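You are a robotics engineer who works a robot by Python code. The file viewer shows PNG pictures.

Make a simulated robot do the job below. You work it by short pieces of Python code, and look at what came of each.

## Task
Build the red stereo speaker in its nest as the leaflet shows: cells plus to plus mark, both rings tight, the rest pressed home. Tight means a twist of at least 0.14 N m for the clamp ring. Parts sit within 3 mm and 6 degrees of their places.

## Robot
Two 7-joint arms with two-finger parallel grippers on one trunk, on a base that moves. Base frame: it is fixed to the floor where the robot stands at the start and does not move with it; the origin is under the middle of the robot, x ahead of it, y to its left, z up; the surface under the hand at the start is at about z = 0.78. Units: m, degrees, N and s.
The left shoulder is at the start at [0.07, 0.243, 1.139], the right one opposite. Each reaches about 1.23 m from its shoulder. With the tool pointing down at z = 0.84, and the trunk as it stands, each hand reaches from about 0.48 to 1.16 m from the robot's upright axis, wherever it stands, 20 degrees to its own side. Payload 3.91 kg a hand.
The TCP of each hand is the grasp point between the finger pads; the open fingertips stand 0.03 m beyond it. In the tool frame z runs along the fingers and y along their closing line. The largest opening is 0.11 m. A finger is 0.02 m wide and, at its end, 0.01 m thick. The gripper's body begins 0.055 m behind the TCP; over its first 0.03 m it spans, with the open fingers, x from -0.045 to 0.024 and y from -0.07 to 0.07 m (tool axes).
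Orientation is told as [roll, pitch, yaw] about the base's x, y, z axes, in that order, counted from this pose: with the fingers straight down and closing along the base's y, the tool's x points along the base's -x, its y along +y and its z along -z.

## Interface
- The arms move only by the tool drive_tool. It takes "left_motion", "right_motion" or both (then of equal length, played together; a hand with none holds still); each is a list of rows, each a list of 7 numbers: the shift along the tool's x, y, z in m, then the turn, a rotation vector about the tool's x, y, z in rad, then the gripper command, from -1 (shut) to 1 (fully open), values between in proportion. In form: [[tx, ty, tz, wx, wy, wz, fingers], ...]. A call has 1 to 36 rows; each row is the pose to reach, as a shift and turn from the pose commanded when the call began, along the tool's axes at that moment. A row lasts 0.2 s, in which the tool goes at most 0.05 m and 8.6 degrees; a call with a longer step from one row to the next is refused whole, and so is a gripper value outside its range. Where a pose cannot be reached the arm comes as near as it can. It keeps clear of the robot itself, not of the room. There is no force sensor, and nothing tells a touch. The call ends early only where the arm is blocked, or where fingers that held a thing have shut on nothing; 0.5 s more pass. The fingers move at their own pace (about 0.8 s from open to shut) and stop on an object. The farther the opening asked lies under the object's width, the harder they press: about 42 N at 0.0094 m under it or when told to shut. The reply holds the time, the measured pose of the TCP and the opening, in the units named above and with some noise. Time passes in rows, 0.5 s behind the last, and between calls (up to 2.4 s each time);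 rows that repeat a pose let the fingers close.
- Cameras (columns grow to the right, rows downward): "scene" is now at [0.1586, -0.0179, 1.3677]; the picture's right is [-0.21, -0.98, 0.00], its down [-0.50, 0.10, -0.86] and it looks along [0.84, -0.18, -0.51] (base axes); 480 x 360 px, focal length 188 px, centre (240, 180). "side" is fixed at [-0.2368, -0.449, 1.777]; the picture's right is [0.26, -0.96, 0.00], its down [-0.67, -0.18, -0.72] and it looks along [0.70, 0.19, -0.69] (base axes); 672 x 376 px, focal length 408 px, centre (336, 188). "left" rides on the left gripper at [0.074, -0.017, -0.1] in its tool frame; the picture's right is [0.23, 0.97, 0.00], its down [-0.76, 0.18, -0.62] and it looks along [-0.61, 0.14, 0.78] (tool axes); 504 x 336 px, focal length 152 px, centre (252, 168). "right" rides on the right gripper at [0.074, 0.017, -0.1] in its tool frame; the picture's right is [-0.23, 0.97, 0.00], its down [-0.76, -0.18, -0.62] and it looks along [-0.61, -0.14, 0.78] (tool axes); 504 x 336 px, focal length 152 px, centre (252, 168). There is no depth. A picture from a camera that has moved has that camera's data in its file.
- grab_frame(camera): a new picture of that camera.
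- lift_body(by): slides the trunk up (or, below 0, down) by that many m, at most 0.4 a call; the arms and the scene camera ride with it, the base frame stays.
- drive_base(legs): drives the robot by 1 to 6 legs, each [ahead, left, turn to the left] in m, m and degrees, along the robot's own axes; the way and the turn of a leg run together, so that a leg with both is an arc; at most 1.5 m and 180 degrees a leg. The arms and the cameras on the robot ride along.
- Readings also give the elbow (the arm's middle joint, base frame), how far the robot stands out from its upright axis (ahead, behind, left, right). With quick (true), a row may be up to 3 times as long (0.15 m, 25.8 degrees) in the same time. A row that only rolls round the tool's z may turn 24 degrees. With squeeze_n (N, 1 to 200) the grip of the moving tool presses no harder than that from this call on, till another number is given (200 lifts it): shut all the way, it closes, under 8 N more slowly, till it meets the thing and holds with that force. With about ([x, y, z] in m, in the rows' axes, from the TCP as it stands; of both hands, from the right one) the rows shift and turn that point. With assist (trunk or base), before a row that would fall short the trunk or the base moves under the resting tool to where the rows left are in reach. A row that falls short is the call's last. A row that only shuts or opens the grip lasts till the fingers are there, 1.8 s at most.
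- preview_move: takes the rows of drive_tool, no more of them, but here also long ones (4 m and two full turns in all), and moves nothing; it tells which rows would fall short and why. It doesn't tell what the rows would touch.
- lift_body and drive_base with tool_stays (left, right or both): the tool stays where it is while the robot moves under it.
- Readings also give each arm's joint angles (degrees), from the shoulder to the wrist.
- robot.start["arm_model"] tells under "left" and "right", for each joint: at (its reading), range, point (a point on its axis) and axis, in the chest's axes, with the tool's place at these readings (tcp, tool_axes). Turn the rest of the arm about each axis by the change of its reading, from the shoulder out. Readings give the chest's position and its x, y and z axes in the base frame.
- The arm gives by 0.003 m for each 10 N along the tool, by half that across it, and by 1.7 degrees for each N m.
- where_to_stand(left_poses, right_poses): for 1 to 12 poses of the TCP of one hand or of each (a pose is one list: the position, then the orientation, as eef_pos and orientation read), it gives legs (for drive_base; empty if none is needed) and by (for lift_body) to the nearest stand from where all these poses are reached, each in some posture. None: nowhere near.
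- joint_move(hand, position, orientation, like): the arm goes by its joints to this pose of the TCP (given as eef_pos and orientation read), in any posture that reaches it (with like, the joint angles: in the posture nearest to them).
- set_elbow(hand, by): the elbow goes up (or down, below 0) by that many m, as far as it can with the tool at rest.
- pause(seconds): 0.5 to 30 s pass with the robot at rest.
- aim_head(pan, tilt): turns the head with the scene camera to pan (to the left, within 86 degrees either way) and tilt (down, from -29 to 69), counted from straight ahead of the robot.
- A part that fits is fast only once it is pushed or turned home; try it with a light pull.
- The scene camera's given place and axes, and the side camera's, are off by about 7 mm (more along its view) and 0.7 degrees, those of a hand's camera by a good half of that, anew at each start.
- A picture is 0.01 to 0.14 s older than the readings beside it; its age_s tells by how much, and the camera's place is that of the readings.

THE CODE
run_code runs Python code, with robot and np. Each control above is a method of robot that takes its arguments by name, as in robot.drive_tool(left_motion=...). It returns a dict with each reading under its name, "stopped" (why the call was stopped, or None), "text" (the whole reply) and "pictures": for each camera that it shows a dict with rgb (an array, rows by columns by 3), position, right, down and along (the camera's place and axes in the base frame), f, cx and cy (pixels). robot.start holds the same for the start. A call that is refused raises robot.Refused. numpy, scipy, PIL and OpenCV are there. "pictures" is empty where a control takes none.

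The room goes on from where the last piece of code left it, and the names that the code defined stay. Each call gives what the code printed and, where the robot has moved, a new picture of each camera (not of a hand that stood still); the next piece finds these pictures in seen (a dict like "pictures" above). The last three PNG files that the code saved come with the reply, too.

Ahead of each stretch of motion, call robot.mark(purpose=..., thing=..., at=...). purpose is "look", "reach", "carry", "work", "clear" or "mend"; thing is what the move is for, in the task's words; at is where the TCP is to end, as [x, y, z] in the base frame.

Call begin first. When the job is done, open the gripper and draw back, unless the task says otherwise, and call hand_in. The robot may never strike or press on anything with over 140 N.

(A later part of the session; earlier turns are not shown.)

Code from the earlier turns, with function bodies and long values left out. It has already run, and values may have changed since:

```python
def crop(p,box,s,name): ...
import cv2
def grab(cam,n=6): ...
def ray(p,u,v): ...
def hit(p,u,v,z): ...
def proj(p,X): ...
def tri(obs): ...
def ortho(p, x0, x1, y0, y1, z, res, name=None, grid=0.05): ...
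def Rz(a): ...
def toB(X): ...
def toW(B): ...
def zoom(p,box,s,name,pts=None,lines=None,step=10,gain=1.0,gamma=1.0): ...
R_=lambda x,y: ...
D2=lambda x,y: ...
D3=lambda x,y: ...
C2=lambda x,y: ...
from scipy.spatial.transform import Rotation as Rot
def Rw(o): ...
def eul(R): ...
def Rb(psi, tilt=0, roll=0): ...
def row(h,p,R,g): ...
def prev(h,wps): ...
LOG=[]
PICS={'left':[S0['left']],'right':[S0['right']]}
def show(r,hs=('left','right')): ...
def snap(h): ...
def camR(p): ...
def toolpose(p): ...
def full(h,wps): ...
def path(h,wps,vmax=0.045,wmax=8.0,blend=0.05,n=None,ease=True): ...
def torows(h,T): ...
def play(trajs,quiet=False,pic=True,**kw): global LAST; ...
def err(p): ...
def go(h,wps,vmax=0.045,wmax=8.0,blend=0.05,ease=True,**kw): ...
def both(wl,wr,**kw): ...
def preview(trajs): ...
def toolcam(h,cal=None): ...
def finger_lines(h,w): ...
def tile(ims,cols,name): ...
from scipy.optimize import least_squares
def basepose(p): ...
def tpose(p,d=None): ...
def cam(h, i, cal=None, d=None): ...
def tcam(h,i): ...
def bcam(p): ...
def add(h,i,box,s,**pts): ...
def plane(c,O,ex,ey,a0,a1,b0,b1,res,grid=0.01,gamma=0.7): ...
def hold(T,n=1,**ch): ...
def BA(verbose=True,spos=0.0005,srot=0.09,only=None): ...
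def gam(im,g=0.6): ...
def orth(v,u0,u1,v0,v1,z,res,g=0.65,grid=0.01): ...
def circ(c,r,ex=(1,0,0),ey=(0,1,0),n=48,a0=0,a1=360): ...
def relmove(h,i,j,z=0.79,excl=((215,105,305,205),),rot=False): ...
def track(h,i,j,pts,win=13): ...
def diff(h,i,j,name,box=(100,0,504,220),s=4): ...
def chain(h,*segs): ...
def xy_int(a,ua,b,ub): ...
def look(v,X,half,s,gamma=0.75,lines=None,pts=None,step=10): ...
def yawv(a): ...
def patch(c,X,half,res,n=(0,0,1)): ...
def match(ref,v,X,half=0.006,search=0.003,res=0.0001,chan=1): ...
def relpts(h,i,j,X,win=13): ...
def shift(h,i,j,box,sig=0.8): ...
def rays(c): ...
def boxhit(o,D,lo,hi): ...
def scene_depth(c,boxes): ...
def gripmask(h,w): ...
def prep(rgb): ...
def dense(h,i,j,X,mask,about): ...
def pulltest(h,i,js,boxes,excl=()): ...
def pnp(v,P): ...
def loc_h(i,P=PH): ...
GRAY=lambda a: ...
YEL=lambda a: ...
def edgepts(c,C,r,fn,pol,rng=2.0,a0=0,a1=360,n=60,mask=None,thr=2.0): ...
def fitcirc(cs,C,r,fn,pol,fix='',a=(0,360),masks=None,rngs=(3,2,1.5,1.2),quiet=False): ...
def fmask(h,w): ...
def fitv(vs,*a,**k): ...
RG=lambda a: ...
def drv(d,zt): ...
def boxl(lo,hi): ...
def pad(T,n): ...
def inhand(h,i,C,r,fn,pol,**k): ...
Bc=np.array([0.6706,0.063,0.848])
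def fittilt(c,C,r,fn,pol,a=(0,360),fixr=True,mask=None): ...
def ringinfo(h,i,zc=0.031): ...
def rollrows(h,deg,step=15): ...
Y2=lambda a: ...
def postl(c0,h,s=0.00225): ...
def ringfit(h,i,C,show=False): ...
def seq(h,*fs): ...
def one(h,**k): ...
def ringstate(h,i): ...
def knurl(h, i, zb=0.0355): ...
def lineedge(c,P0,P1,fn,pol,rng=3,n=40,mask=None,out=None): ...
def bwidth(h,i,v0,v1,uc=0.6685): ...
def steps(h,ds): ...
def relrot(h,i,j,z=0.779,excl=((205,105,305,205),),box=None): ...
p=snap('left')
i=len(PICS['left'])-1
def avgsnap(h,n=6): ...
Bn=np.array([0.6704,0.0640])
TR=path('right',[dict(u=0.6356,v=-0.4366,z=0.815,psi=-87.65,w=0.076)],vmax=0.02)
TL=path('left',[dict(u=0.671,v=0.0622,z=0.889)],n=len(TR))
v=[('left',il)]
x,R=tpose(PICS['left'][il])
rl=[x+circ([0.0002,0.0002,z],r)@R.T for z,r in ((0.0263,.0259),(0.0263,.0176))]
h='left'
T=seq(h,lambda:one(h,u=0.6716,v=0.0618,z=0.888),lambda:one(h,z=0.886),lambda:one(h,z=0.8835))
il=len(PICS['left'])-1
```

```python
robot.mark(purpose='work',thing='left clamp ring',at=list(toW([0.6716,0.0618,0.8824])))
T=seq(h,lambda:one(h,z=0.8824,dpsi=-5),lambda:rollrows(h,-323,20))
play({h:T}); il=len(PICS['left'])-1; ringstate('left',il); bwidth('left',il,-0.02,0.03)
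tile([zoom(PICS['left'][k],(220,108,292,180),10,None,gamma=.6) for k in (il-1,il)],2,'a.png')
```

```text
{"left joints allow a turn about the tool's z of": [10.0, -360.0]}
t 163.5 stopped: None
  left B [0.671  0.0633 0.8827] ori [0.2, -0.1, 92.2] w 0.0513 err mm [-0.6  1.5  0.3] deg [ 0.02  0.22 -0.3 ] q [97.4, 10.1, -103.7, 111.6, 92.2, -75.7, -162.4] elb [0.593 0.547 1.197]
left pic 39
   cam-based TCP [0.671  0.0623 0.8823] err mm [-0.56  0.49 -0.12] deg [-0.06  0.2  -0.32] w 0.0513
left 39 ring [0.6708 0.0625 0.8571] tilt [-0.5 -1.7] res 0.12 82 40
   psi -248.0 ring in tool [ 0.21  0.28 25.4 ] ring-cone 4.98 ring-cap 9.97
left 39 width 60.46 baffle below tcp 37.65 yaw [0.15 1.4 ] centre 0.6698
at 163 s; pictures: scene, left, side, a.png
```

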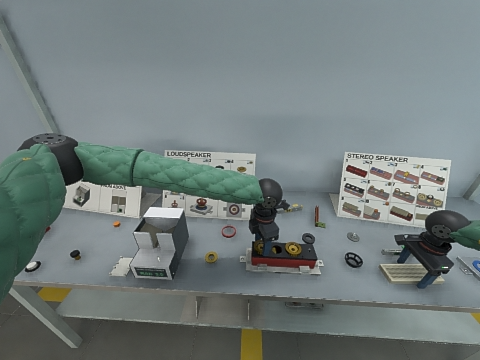

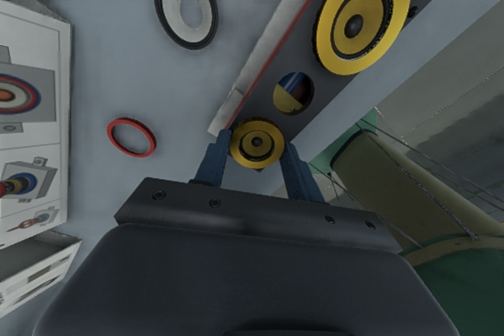

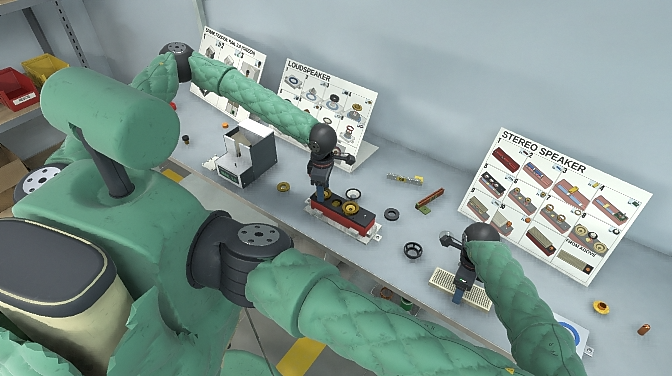

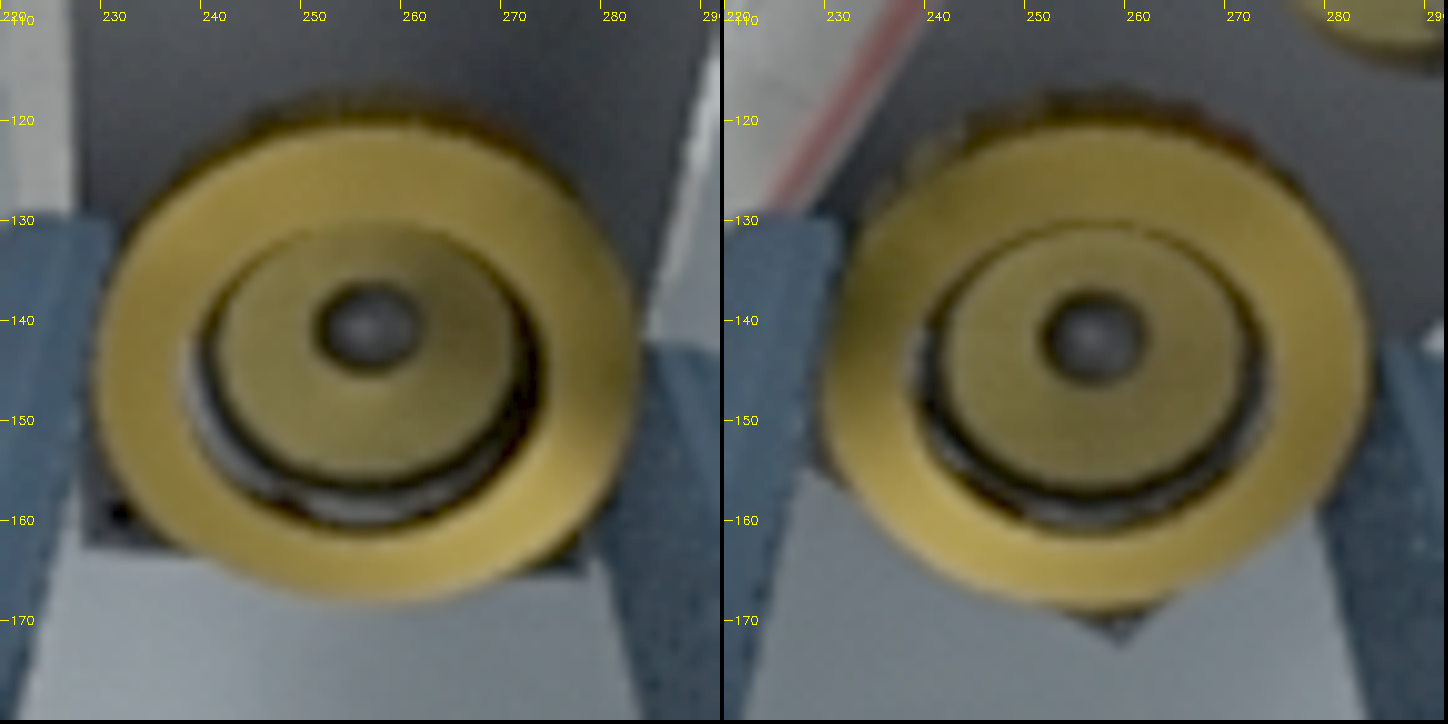

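```python
robot.mark(purpose='work',thing='left clamp ring',at=list(toW([0.6716,0.0618,0.8824])))
T=seq(h,lambda:one(h,w=0.06),lambda:one(h,z=0.8834,dpsi=8),lambda:rollrows(h,320,23.5),lambda:one(h,w=0),lambda:one(h,z=0.8823,dpsi=-6),lambda:rollrows(h,-322,21))
print(len(T))
play({h:T}); il=len(PICS['left'])-1; ringstate('left',il); bwidth('left',il,-0.02,0.03)
tile([zoom(PICS['left'][k],(220,108,292,180),10,None,gamma=.6) for k in (il-1,il)],2,'a.png')
```

```text
36
{"left joints allow a turn about the tool's z of": [10.0, -360.0]}
t 172.3 stopped: None
  left B [0.6713 0.0636 0.8822] ori [0.3, -0.3, 92.3] w 0.0504 err mm [-0.3  1.8 -0.1] deg [ 0.17  0.39 -0.2 ] q [97.4, 10.0, -104.0, 111.5, 92.2, -75.5, -162.3] elb [0.593 0.548 1.2  ]
left pic 40
   cam-based TCP [0.6701 0.0634 0.8817] err mm [-1.47  1.58 -0.56] deg [-0.03  0.36 -0.29] w 0.0504
left 40 ring [0.6707 0.0628 0.8566] tilt [-0.3 -0.8] res 0.11 83 40
   psi -248.0 ring in tool [ 0.86  0.13 25.38] ring-cone 3.99 ring-cap 8.94
left 40 width 60.29 baffle below tcp 37.55 yaw [0.51 1.35] centre 0.6695
at 172 s; pictures: scene, side, a.png
```

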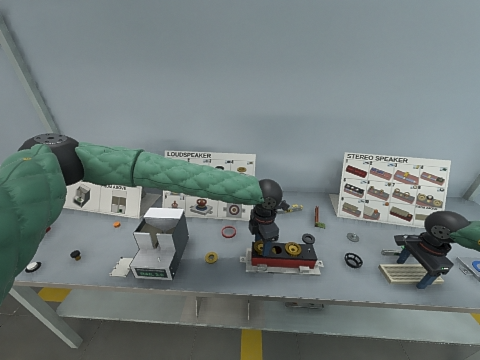

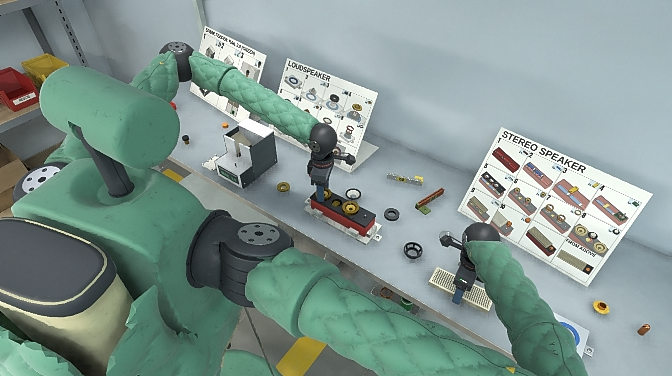

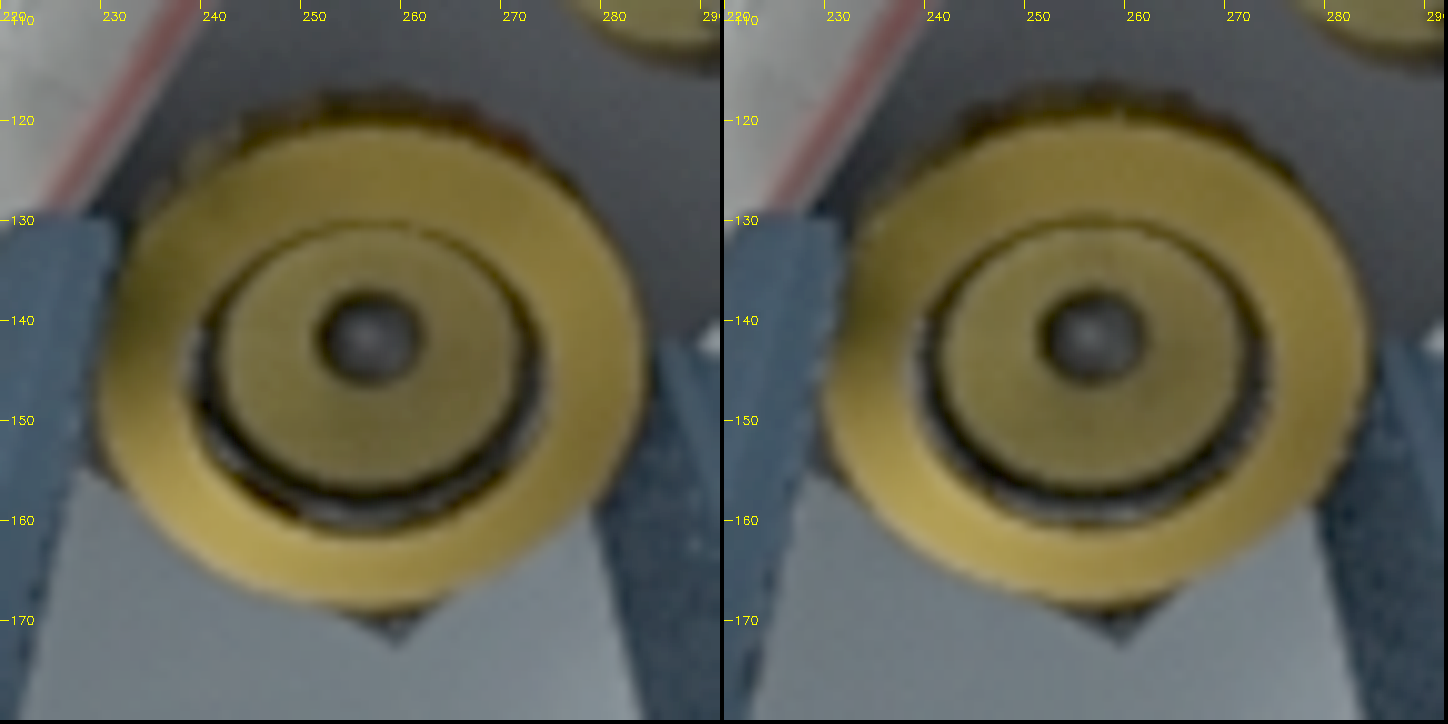

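```python
robot.mark(purpose='work',thing='left clamp ring',at=list(toW([0.6716,0.0618,0.8823])))
T=seq(h,lambda:one(h,w=0.06),lambda:rollrows(h,138,23.5),lambda:one(h,w=0),lambda:steps(h,-np.array([8,16,16,15,12,8,5,3.])))
print(len(T))
play({h:T}); il=len(PICS['left'])-1; ringstate('left',il)
tile([zoom(PICS['left'][k],(220,108,292,180),10,None,gamma=.6) for k in (il-1,il)],2,'a.png')
```

```text
17
{"left joints allow a turn about the tool's z of": [60.0, -280.0]}
t 177.5 stopped: None
  left B [0.67   0.0631 0.881 ] ori [-0.1, 0.0, 147.8] w 0.0513 err mm [-1.6  1.3 -1.3] deg [ 0.1  -0.02  0.3 ] q [98.1, 9.8, -104.7, 111.6, 92.3, -74.6, -106.7] elb [0.591 0.546 1.204]
left pic 41
   cam-based TCP [0.6713 0.0639 0.8809] err mm [-0.27  2.14 -1.39] deg [ 0.16 -0.07  0.21] w 0.0513
left 41 ring [0.6705 0.0638 0.8564] tilt [-0.8 -1. ] res 0.12 73 39
   psi -193.0 ring in tool [-0.24 -0.29 24.57] ring-cone 3.61 ring-cap 8.48
at 178 s; pictures: scene, left, side, a.png
```

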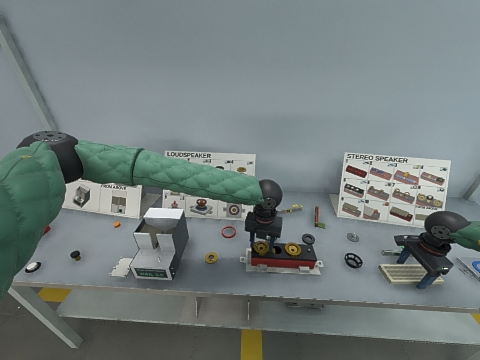

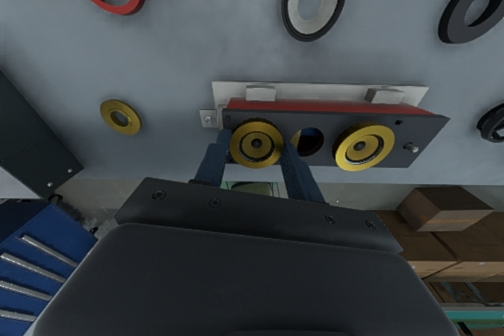

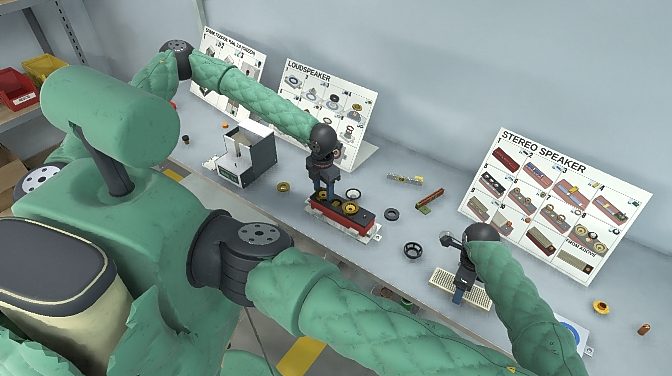

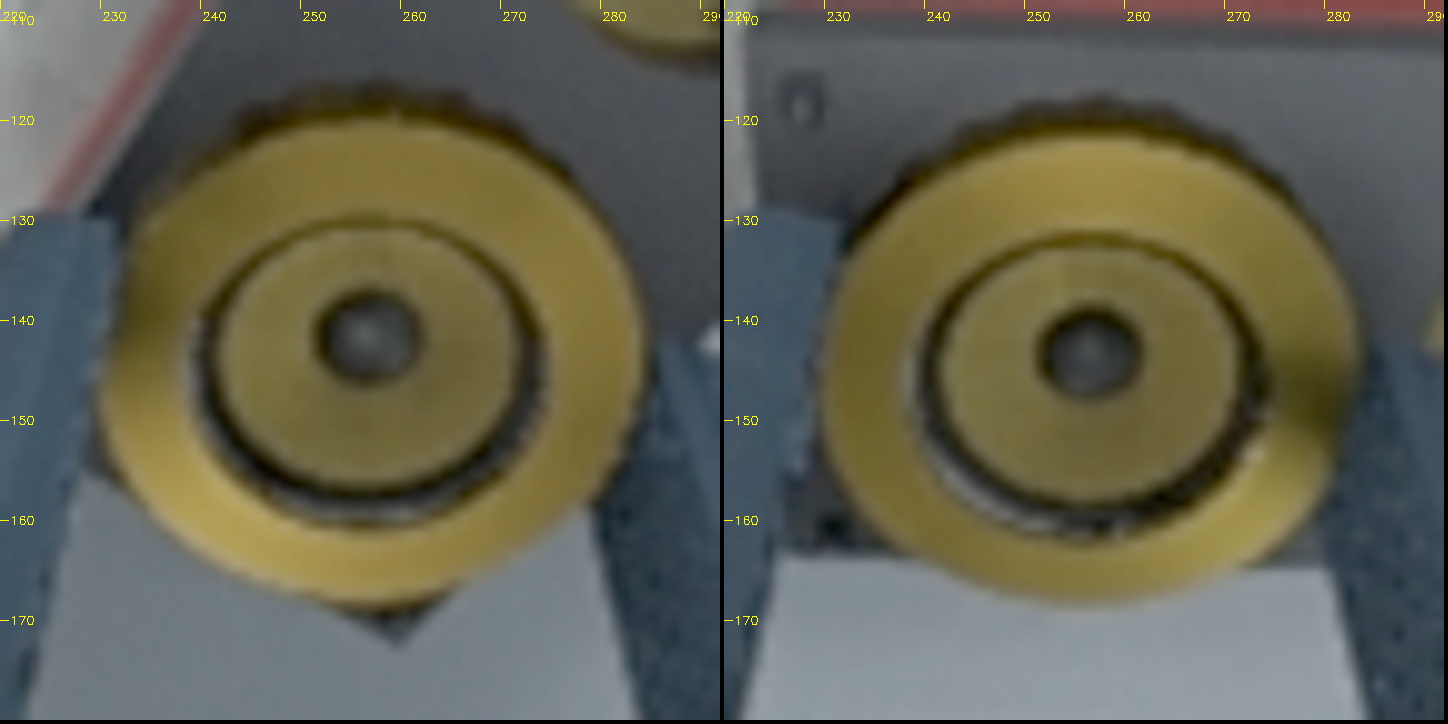

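```python
robot.mark(purpose='work',thing='left clamp ring',at=list(toW([0.6716,0.0618,0.8823])))
play({h:steps(h,-np.array([3,3,2.]))})
il=len(PICS['left'])-1; ringstate('left',il)
tile([knurl('left',i,0.0345) for i in (il-1,il)],1,'k1.png')
tile([zoom(PICS['left'][k],(220,108,292,180),10,None,gamma=.6) for k in (il-1,il)],2,'a.png')
```

```text
{"left joints allow a turn about the tool's z of": [50.0, -290.0]}
t 178.8 stopped: None
  left B [0.6702 0.0629 0.8809] ori [0.0, 0.0, 139.8] w 0.0504 err mm [-1.4  1.1 -1.4] deg [0.  0.  0.3] q [97.7, 9.9, -104.4, 111.6, 92.1, -74.9, -114.5] elb [0.593 0.547 1.203]
left pic 42
   cam-based TCP [0.6711 0.0627 0.8799] err mm [-0.54  0.88 -2.36] deg [-0.08 -0.11  0.38] w 0.0504
left 42 ring [0.6703 0.0633 0.8561] tilt [-0.7 -1. ] res 0.17 76 39
   psi -201.0 ring in tool [-0.43 -0.28 24.39] ring-cone 3.78 ring-cap 8.28
at 179 s; pictures: scene, left, side, k1.png, a.png
```

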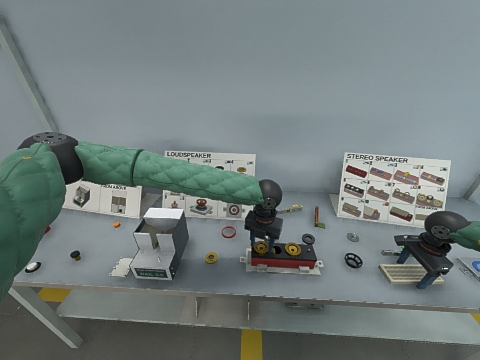

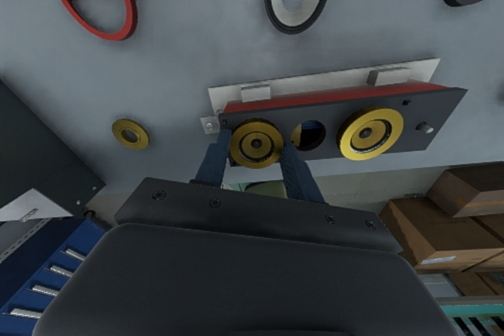

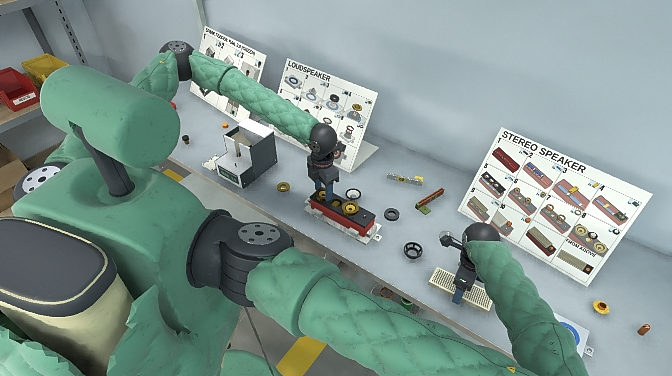

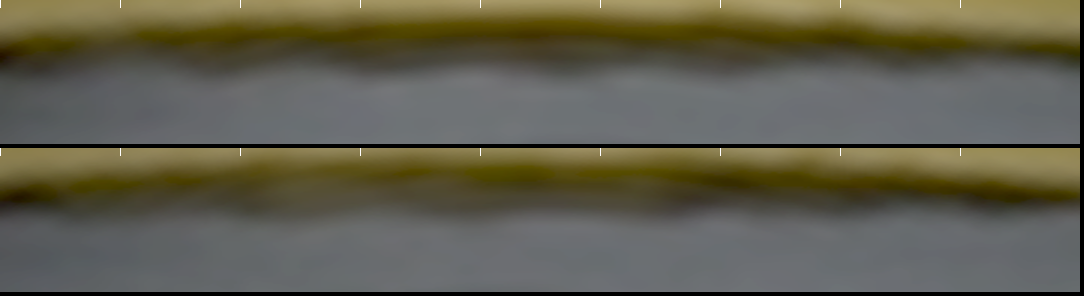

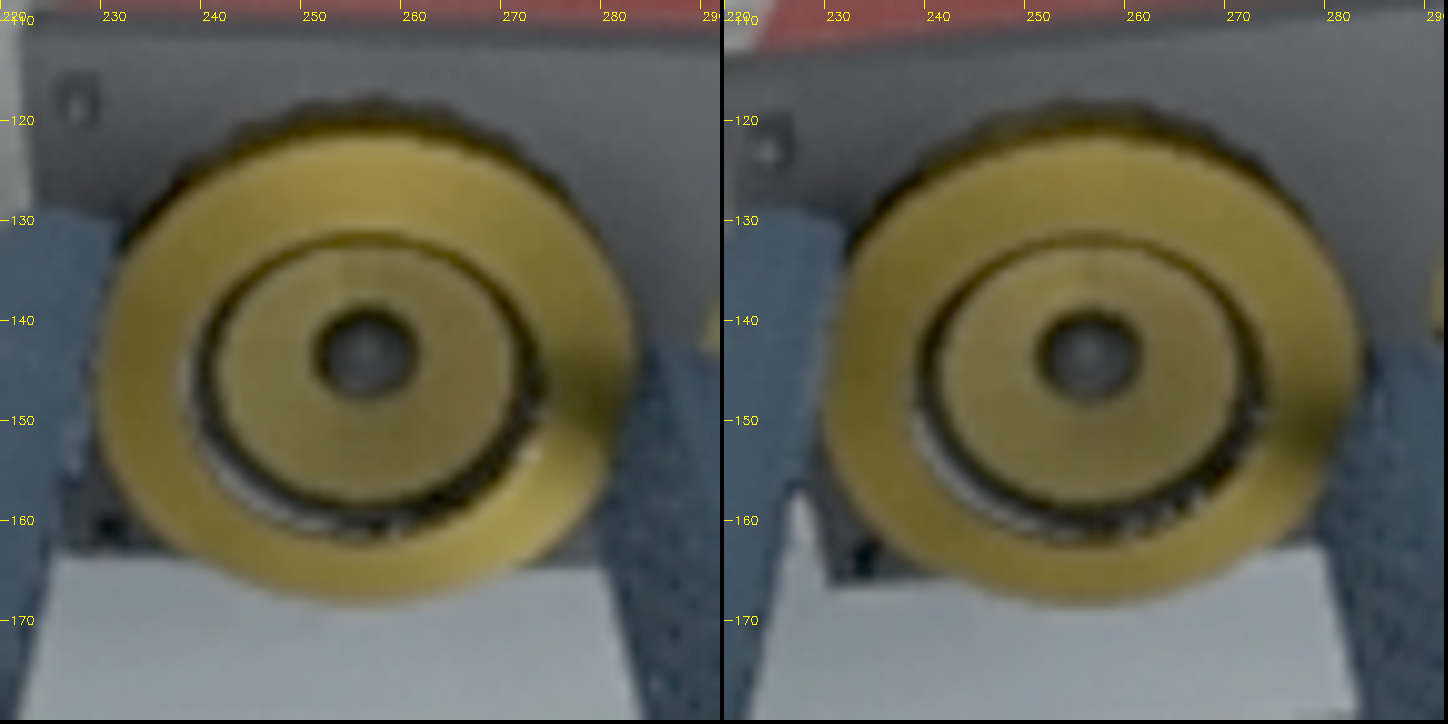

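```python
def edgeline(c,P0,P1,out,fn,pol,z,rng=3,mask=None,n=60):
    E=lineedge(c,[*P0,z],[*P1,z],fn,pol,rng,n,mask,[*out,0]); return np.array([hit(c,*q,z) for q in E])
def lfit(a,b):
    return least_squares(lambda p:(p[0]+p[1]*a-b)*1000,[np.median(b),0.],loss='cauchy',f_scale=0.2).x
def grillehand(i,z=0.0195):
    c=tcam('right',i); mk=fmask('right',PICS['right'][i]['w'])
    for it in range(2):
        L=[]
        for sg in (1,-1):
            X=edgeline(c,[0.078,sg*.03],[-0.05,sg*.03],[0,sg],GRAY,-1,z,3,mk); L.append(lfit(X[:,0],X[:,1]))
        w=L[0][0]-L[1][0]+0.045*(L[0][1]-L[1][1]); z0=z
        if it==0: z=c['position'][2]+(z-c['position'][2])*0.06/w
    X=edgeline(c,[0.085,-.025],[0.085,.025],[1,0],GRAY,-1,z,4); e=lfit(X[:,1],X[:,0])
    print('grille top z',round(z*1000,2),'y',((L[0][0]+L[1][0])*500).round(2),'slopes deg',np.degrees([L[0][1],L[1][1],-e[1]]).round(2),'end x',(e[0]*1000).round(2)); return z,L,e
grillehand(52)
c=cam('right',51); z=0.7945
L=[lfit(*edgeline(c,[0.6359-0.003+sg*.03,-0.36],[0.6359+0.003+sg*.03,-0.51],[sg,0],GRAY,-1,z)[:,1::-1].T-np.array([[-0.4363],[0]])) for sg in (1,-1)]
E=[lfit(*edgeline(c,[0.6359-sg*0.0034-.025,-0.4363+sg*.0855-.001],[0.6359-sg*0.0034+.025,-0.4363+sg*.0855+.001],[0,sg],GRAY,-1,z)[:,:2].T-np.array([[0.6359],[0]])) for sg in (1,-1)]
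print(L,E,'W',L[0][0]-L[1][0],'L',E[0][0]-E[1][0])
DM=np.array([0.608,0.841,0.79])
tile([look(('left',i),DM,30,12,gamma=.6) for i in (32,33,34)]+[look(bcam(snap('scene')),DM,15,24,gamma=.6)],2,'a.png')
```

```text
grille top z 18.66 y -0.53 slopes deg [-0.16 -0.1  -0.15] end x 85.9
[array([ 0.6661, -0.0426]), array([ 0.6056, -0.0422])] [array([-0.3507,  0.041 ]), array([-0.5222,  0.0233])] W 0.06053865803316405 L 0.17152140298200558
('left', 32) (333, 104, 393, 164) 12
('left', 33) (366, 126, 426, 186) 12
('left', 34) (366, 123, 426, 183) 12
cam (17, 251, 47, 281) 24
at 179 s; pictures: a.png
```

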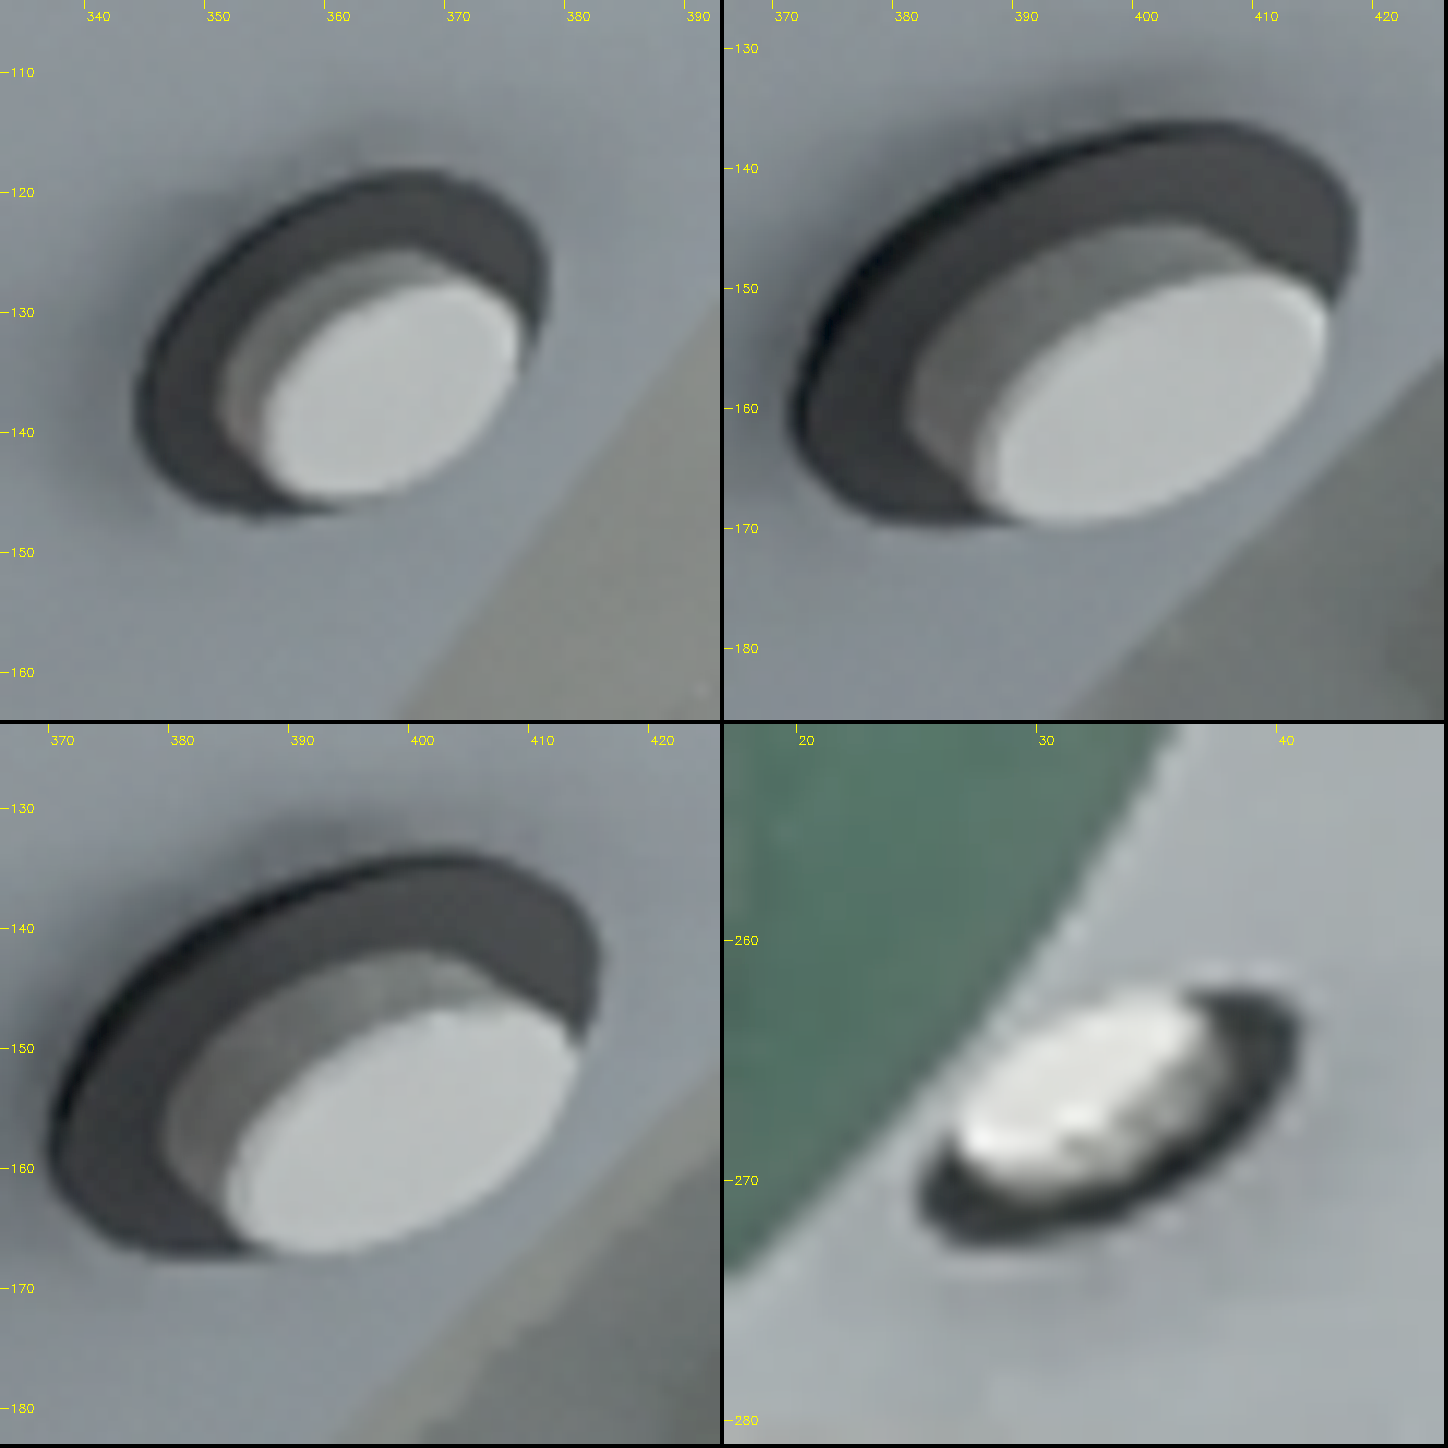

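```python
vs=[('left',32),('left',33),('left',34)]
X,_=tri([(cam('left',32),365.5,136.3),(cam('left',33),402,159),(cam('left',34),399.7,156.7)]); print(X,_)
t=fitv(vs,X,0.0135,GRAY,-1)
b=fitv(vs,[*t[:2],t[2]-0.009],t[3],GRAY,-1,fix='uvr',a=(-100,40))
f=fitv(vs,[*t[:2],b[2]],0.02,GRAY,1,fix='uvz',a=(50,90))
fb=fitv(vs,[*t[:2],b[2]-0.002],f[3],GRAY,1,fix='uvr',a=(-80,20))
print('ring top for reference'); fitv(vs[:2],[0.748,0.8515,0.790],0.0175,YEL,1)
KN=np.array([0.819,0.6764,0.79])
tile([look(('left',i),KN,30,12,gamma=.8) for i in (26,27,18,19)],2,'a.png')
```

```text
[0.6095 0.8402 0.7962] [array([-0.1,  0. ]), array([-1. ,  0.1]), array([ 1.1, -0.2])]
circle [0.6097 0.8406 0.797  0.012 ] n [60, 59, 33] med res mm 0.17
circle [0.6097 0.8406 0.789  0.012 ] n [60, 60, 29] med res mm 0.14
circle [0.6097 0.8406 0.789  0.0197] n [60, 60, 49] med res mm 0.13
circle [0.6097 0.8406 0.7862 0.0197] n [60, 60, 20] med res mm 0.23
ring top for reference
circle [0.7484 0.8506 0.7916 0.0172] n [60, 60] med res mm 0.13
('left', 26) (374, 59, 434, 119) 12
('left', 27) (425, 76, 485, 136) 12
('left', 18) (317, 53, 377, 113) 12
('left', 19) (350, 65, 410, 125) 12
at 179 s; pictures: a.png
```

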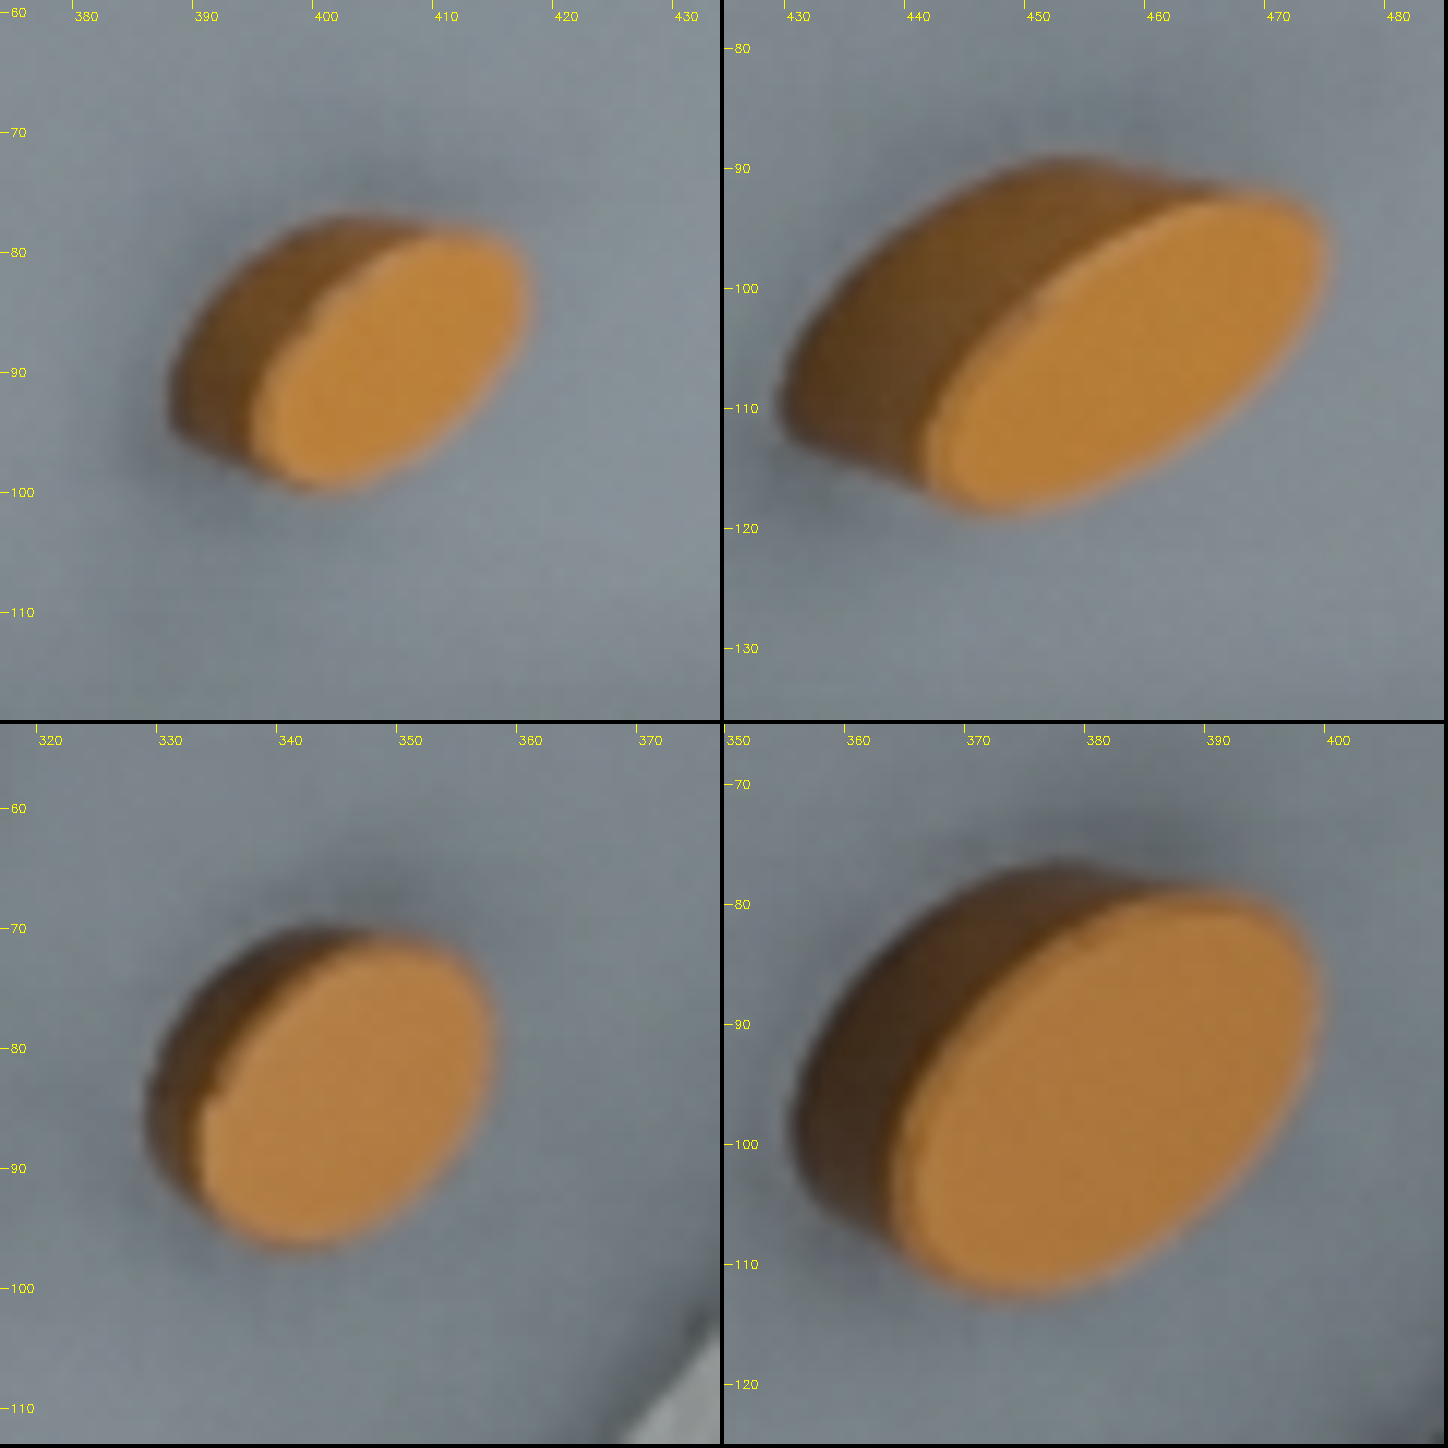

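```python
robot.mark(purpose='clear',thing='left clamp ring',at=list(toW([0.6716,0.0618,0.8823])))
TL=seq('left',lambda:one('left'),lambda:one('left',w=0.064))
TR=seq('right',lambda:one('right',du=-0.0005,dv=0.0003,z=0.816,psi=-87.5),lambda:one('right',w=0))
play({'left':TL,'right':TR},squeeze_n=200)
il,ir=len(PICS['left'])-1,len(PICS['right'])-1
gz,gL,ge=grillehand(ir)
def relpose(h,i,j,z=0.781,excl=((195,50,475,205),)):
    a,b=relrot(h,i,j); m=np.zeros(a.shape,np.uint8); m[4:172,4:-4]=255; m[4:260,440:-4]=255; m[4:260,4:90]=255
    for x0,y0,x1,y1 in excl: m[y0:y1,x0:x1]=0
    b*=a[m>0].mean()/b[m>0].mean(); a,b=[np.clip(x,0,255).astype(np.uint8) for x in (a,b)]; c=cam(h,i); x,_=tpose(PICS[h][i])
    q=cv2.goodFeaturesToTrack(a,200,0.01,5,mask=m); q2,s,_=cv2.calcOpticalFlowPyrLK(a,b,q,None,winSize=(13,13),maxLevel=2); q=q[:,0]+.5;q2=q2[:,0]+.5
    X=np.array([hit(c,*u,z) for u in q]); far=(X[:,0]<0.55); X[far]=[c['position']+ray(c,*u)*1.3 for u in q[far]] if far.any() else X[far]
    ok=(s[:,0]>0)&((X-c['position'])@c['along']>0)
    f=lambda t:(proj(c,x+(X[ok]-x-t[:3])@Rot.from_rotvec(t[3:]).as_matrix())-q2[ok]).ravel()
    o=least_squares(f,np.zeros(6),loss='cauchy',f_scale=0.1,x_scale=1e-3)
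    print('   seen move mm',(o.x[:3]*1000).round(2),'deg',np.degrees(o.x[3:]).round(2),'n',ok.sum(),'res',np.median(abs(o.fun)).round(2)); return o.x
relpose('left',il-1,il); relpose('right',49,50,excl=((195,30,320,205),))
wl=[dict(z=0.94),dict(u=0.655,v=0.25,z=0.995,psi=-170),dict(u=0.628,v=0.58,z=0.995,psi=-125,w=0.04),dict(u=0.611,v=0.825,z=0.91,psi=-93),dict(u=0.6095,v=0.8395,z=0.86,psi=-90)]
T={'left':path('left',wl)}; preview(T)
```

```text
{"left joints allow a turn about the tool's z of": [50.0, -290.0], "right joints allow a turn about the tool's z of": [230.0, -110.0]}
t 180.0 stopped: None
  left B [0.6707 0.0633 0.881 ] ori [0.0, -0.2, 139.4] w 0.0646 err mm [-0.9  1.5 -1.3] deg [ 0.07  0.19 -0.1 ] q [97.7, 9.9, -104.4, 111.5, 92.2, -75.0, -115.1] elb [0.593 0.543 1.2  ]
  right B [ 0.6371 -0.4353  0.8163] ori [0.1, 0.1, -107.2] w 0.0587 err mm [2.  1.  0.3] deg [ 0.1 -0.1 -0.2] q [67.8, 108.7, -89.3, 125.7, -96.8, 69.1, -59.5] elb [ 0.218 -0.653  1.191]
left pic 43
   cam-based TCP [0.6719 0.0623 0.8803] err mm [ 0.27  0.54 -1.98] deg [ 0.01  0.01 -0.11] w 0.0646
right pic 53
   cam-based TCP [ 0.6367 -0.437   0.8168] err mm [ 1.61 -0.72  0.85] deg [ 0.12  0.04 -0.26] w 0.0587
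grille top z 20.43 y -0.25 slopes deg [-0.12 -0.09 -0.05] end x 85.17
   seen move mm [ 0.14  0.18 -0.45] deg [ 0.02  0.05 -0.52] n 70 res 0.17
   seen move mm [ 0.78 -0.2   0.07] deg [-0.07  0.04 -0.53] n 131 res 0.1
rows 22 every row is in reach
at 180 s; pictures: scene, right, left, side
```

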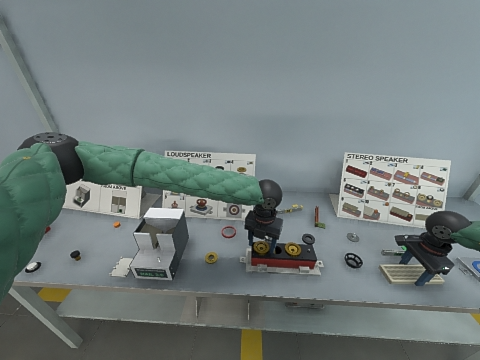

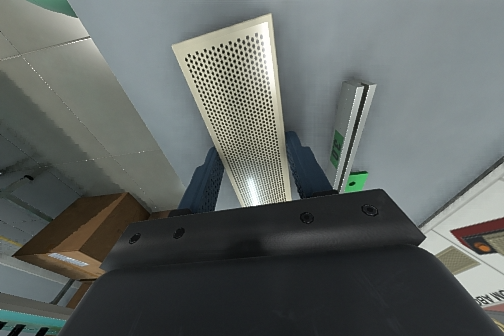

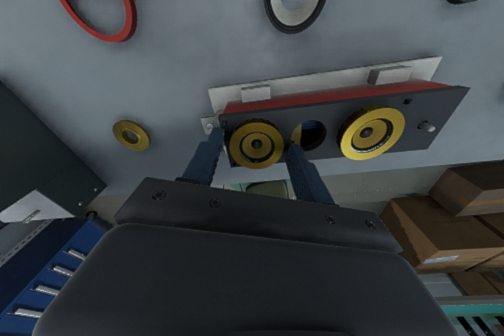

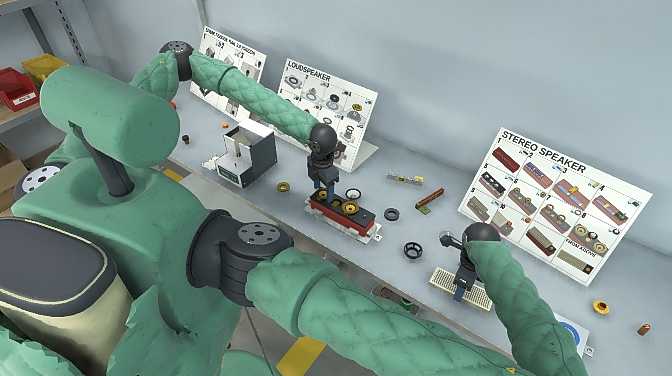

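```python
wl[-1]['z']=0.842
T={'left':path('left',wl)}
robot.mark(purpose='reach',thing='dome (passive radiator)',at=list(toW([0.6095,0.8395,0.842])))
play(T); il=len(PICS['left'])-1
t=fitv([('left',il)],[0.609,0.8407,0.796],0.012,GRAY,-1,fix='z',rngs=(4,3,2,1.2))
fitv([('left',il)],[0.609,0.8407,0.788],0.0197,GRAY,1,fix='z',a=(170,370),rngs=(4,3,2,1.2))
t2=fitv([('left',il)]+vs,[0.609,0.8407,0.796],0.012,GRAY,-1)
print(tpose(PICS['left'][il])[0])
tile([look(('left',il),DM,30,12,gamma=.6)],1,'a.png')
```

```text
{"left joints allow a turn about the tool's z of": [90.0, -250.0]}
t 185.5 stopped: None
  left B [0.6086 0.8399 0.8408] ori [0.1, 0.1, -109.5] w 0.0395 err mm [-0.9  0.4 -1.2] deg [ 0.1 -0.1 -0. ] q [103.7, 75.4, -117.3, 102.0, 90.4, -75.3, -78.8] elb [0.122 0.898 1.158]
left pic 44
   cam-based TCP [0.6095 0.8405 0.8408] err mm [-0.01  1.02 -1.15] deg [ 0.22 -0.13  0.03] w 0.0395
circle [0.6078 0.8411 0.796  0.0121] n [59] med res mm 0.12
circle [0.6079 0.8415 0.788  0.0196] n [47] med res mm 0.12
circle [0.6082 0.8411 0.7957 0.012 ] n [58, 60, 59, 35] med res mm 0.21
[0.609  0.8402 0.8409]
('left', 44) (225, 104, 285, 164) 12
at 186 s; pictures: scene, left, side, a.png
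```

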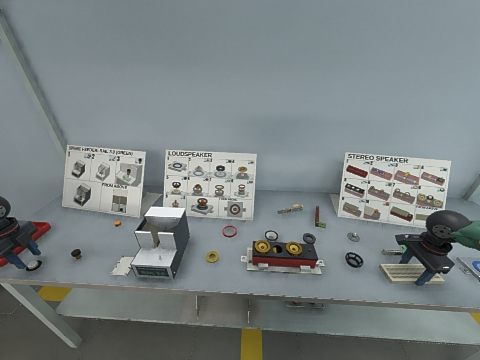

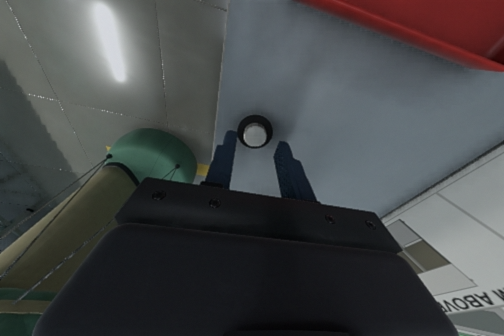

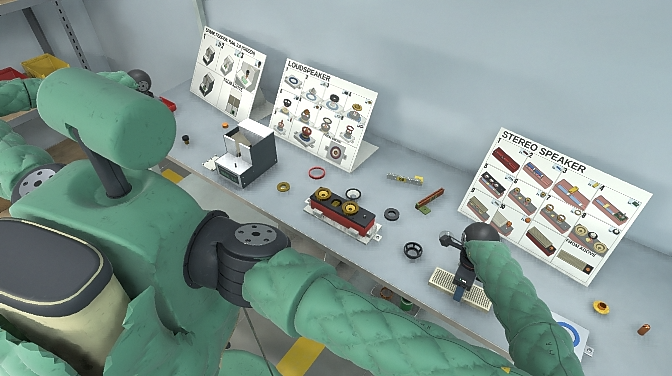

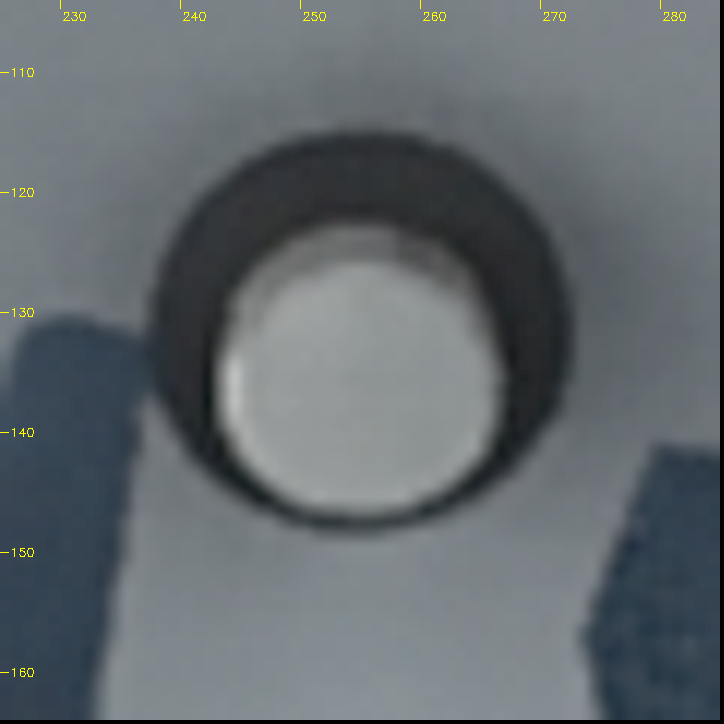

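```python
robot.mark(purpose='reach',thing='dome (passive radiator)',at=list(toW([0.6084,0.8405,0.8198])))
T=hold(path('left',[dict(u=0.6084,v=0.8405,z=0.8198)],vmax=0.012),1,w=0)
play({'left':T}); il=len(PICS['left'])-1
inhand('left',il,[0,0,0.023],0.012,GRAY,-1,fix='z',mask=True)
inhand('left',il,[0,0,0.023],0.012,GRAY,-1,fix='r',mask=True)
inhand('left',il,[0,0,0.0335],0.0197,GRAY,1,fix='zr',a=(-60,40),mask=True)
inhand('left',il,[0,0,0.031],0.012,GRAY,-1,fix='zr',a=(-60,40),rngs=(1.5,1.2))
fitv([('left',il),('left',44)]+vs,[0.609,0.8407,0.796],0.012,GRAY,-1); print(tpose(PICS['left'][il])[0])
tile([zoom(PICS['left'][il],(220,108,292,180),10,None,gamma=.6,lines=[proj(toolcam('left'),circ([0,0,z],r)) for z,r in ((0.023,.012),(0.031,.0197),(0.0335,.0197))])],1,'a.png')
```

```text
{"left joints allow a turn about the tool's z of": [90.0, -250.0]}
t 187.3 stopped: None
  left B [0.6086 0.8404 0.8181] ori [0.0, 0.1, -109.5] w 0.022 err mm [ 0.2 -0.1 -1.7] deg [ 0.1 -0.  -0. ] q [101.7, 75.1, -117.4, 101.4, 89.7, -73.3, -78.8] elb [0.128 0.897 1.153]
left pic 45
   cam-based TCP [0.608  0.8423 0.818 ] err mm [-0.43  1.76 -1.8 ] deg [ 0.09 -0.05 -0.08] w 0.022
circle [-0.0008 -0.0003  0.023   0.012 ] n [22] med res mm 0.12
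circle [-0.0009 -0.0002  0.0233  0.012 ] n [22] med res mm 0.11
circle [-0.0007 -0.0003  0.0335  0.0197] n [54] med res mm 0.05
circle [-0.0006 -0.0001  0.031   0.012 ] n [60] med res mm 0.1
circle [0.6082 0.8411 0.7957 0.012 ] n [20, 58, 60, 59, 35] med res mm 0.2
[0.6083 0.8414 0.818 ]
at 187 s; pictures: scene, left, side, a.png
```

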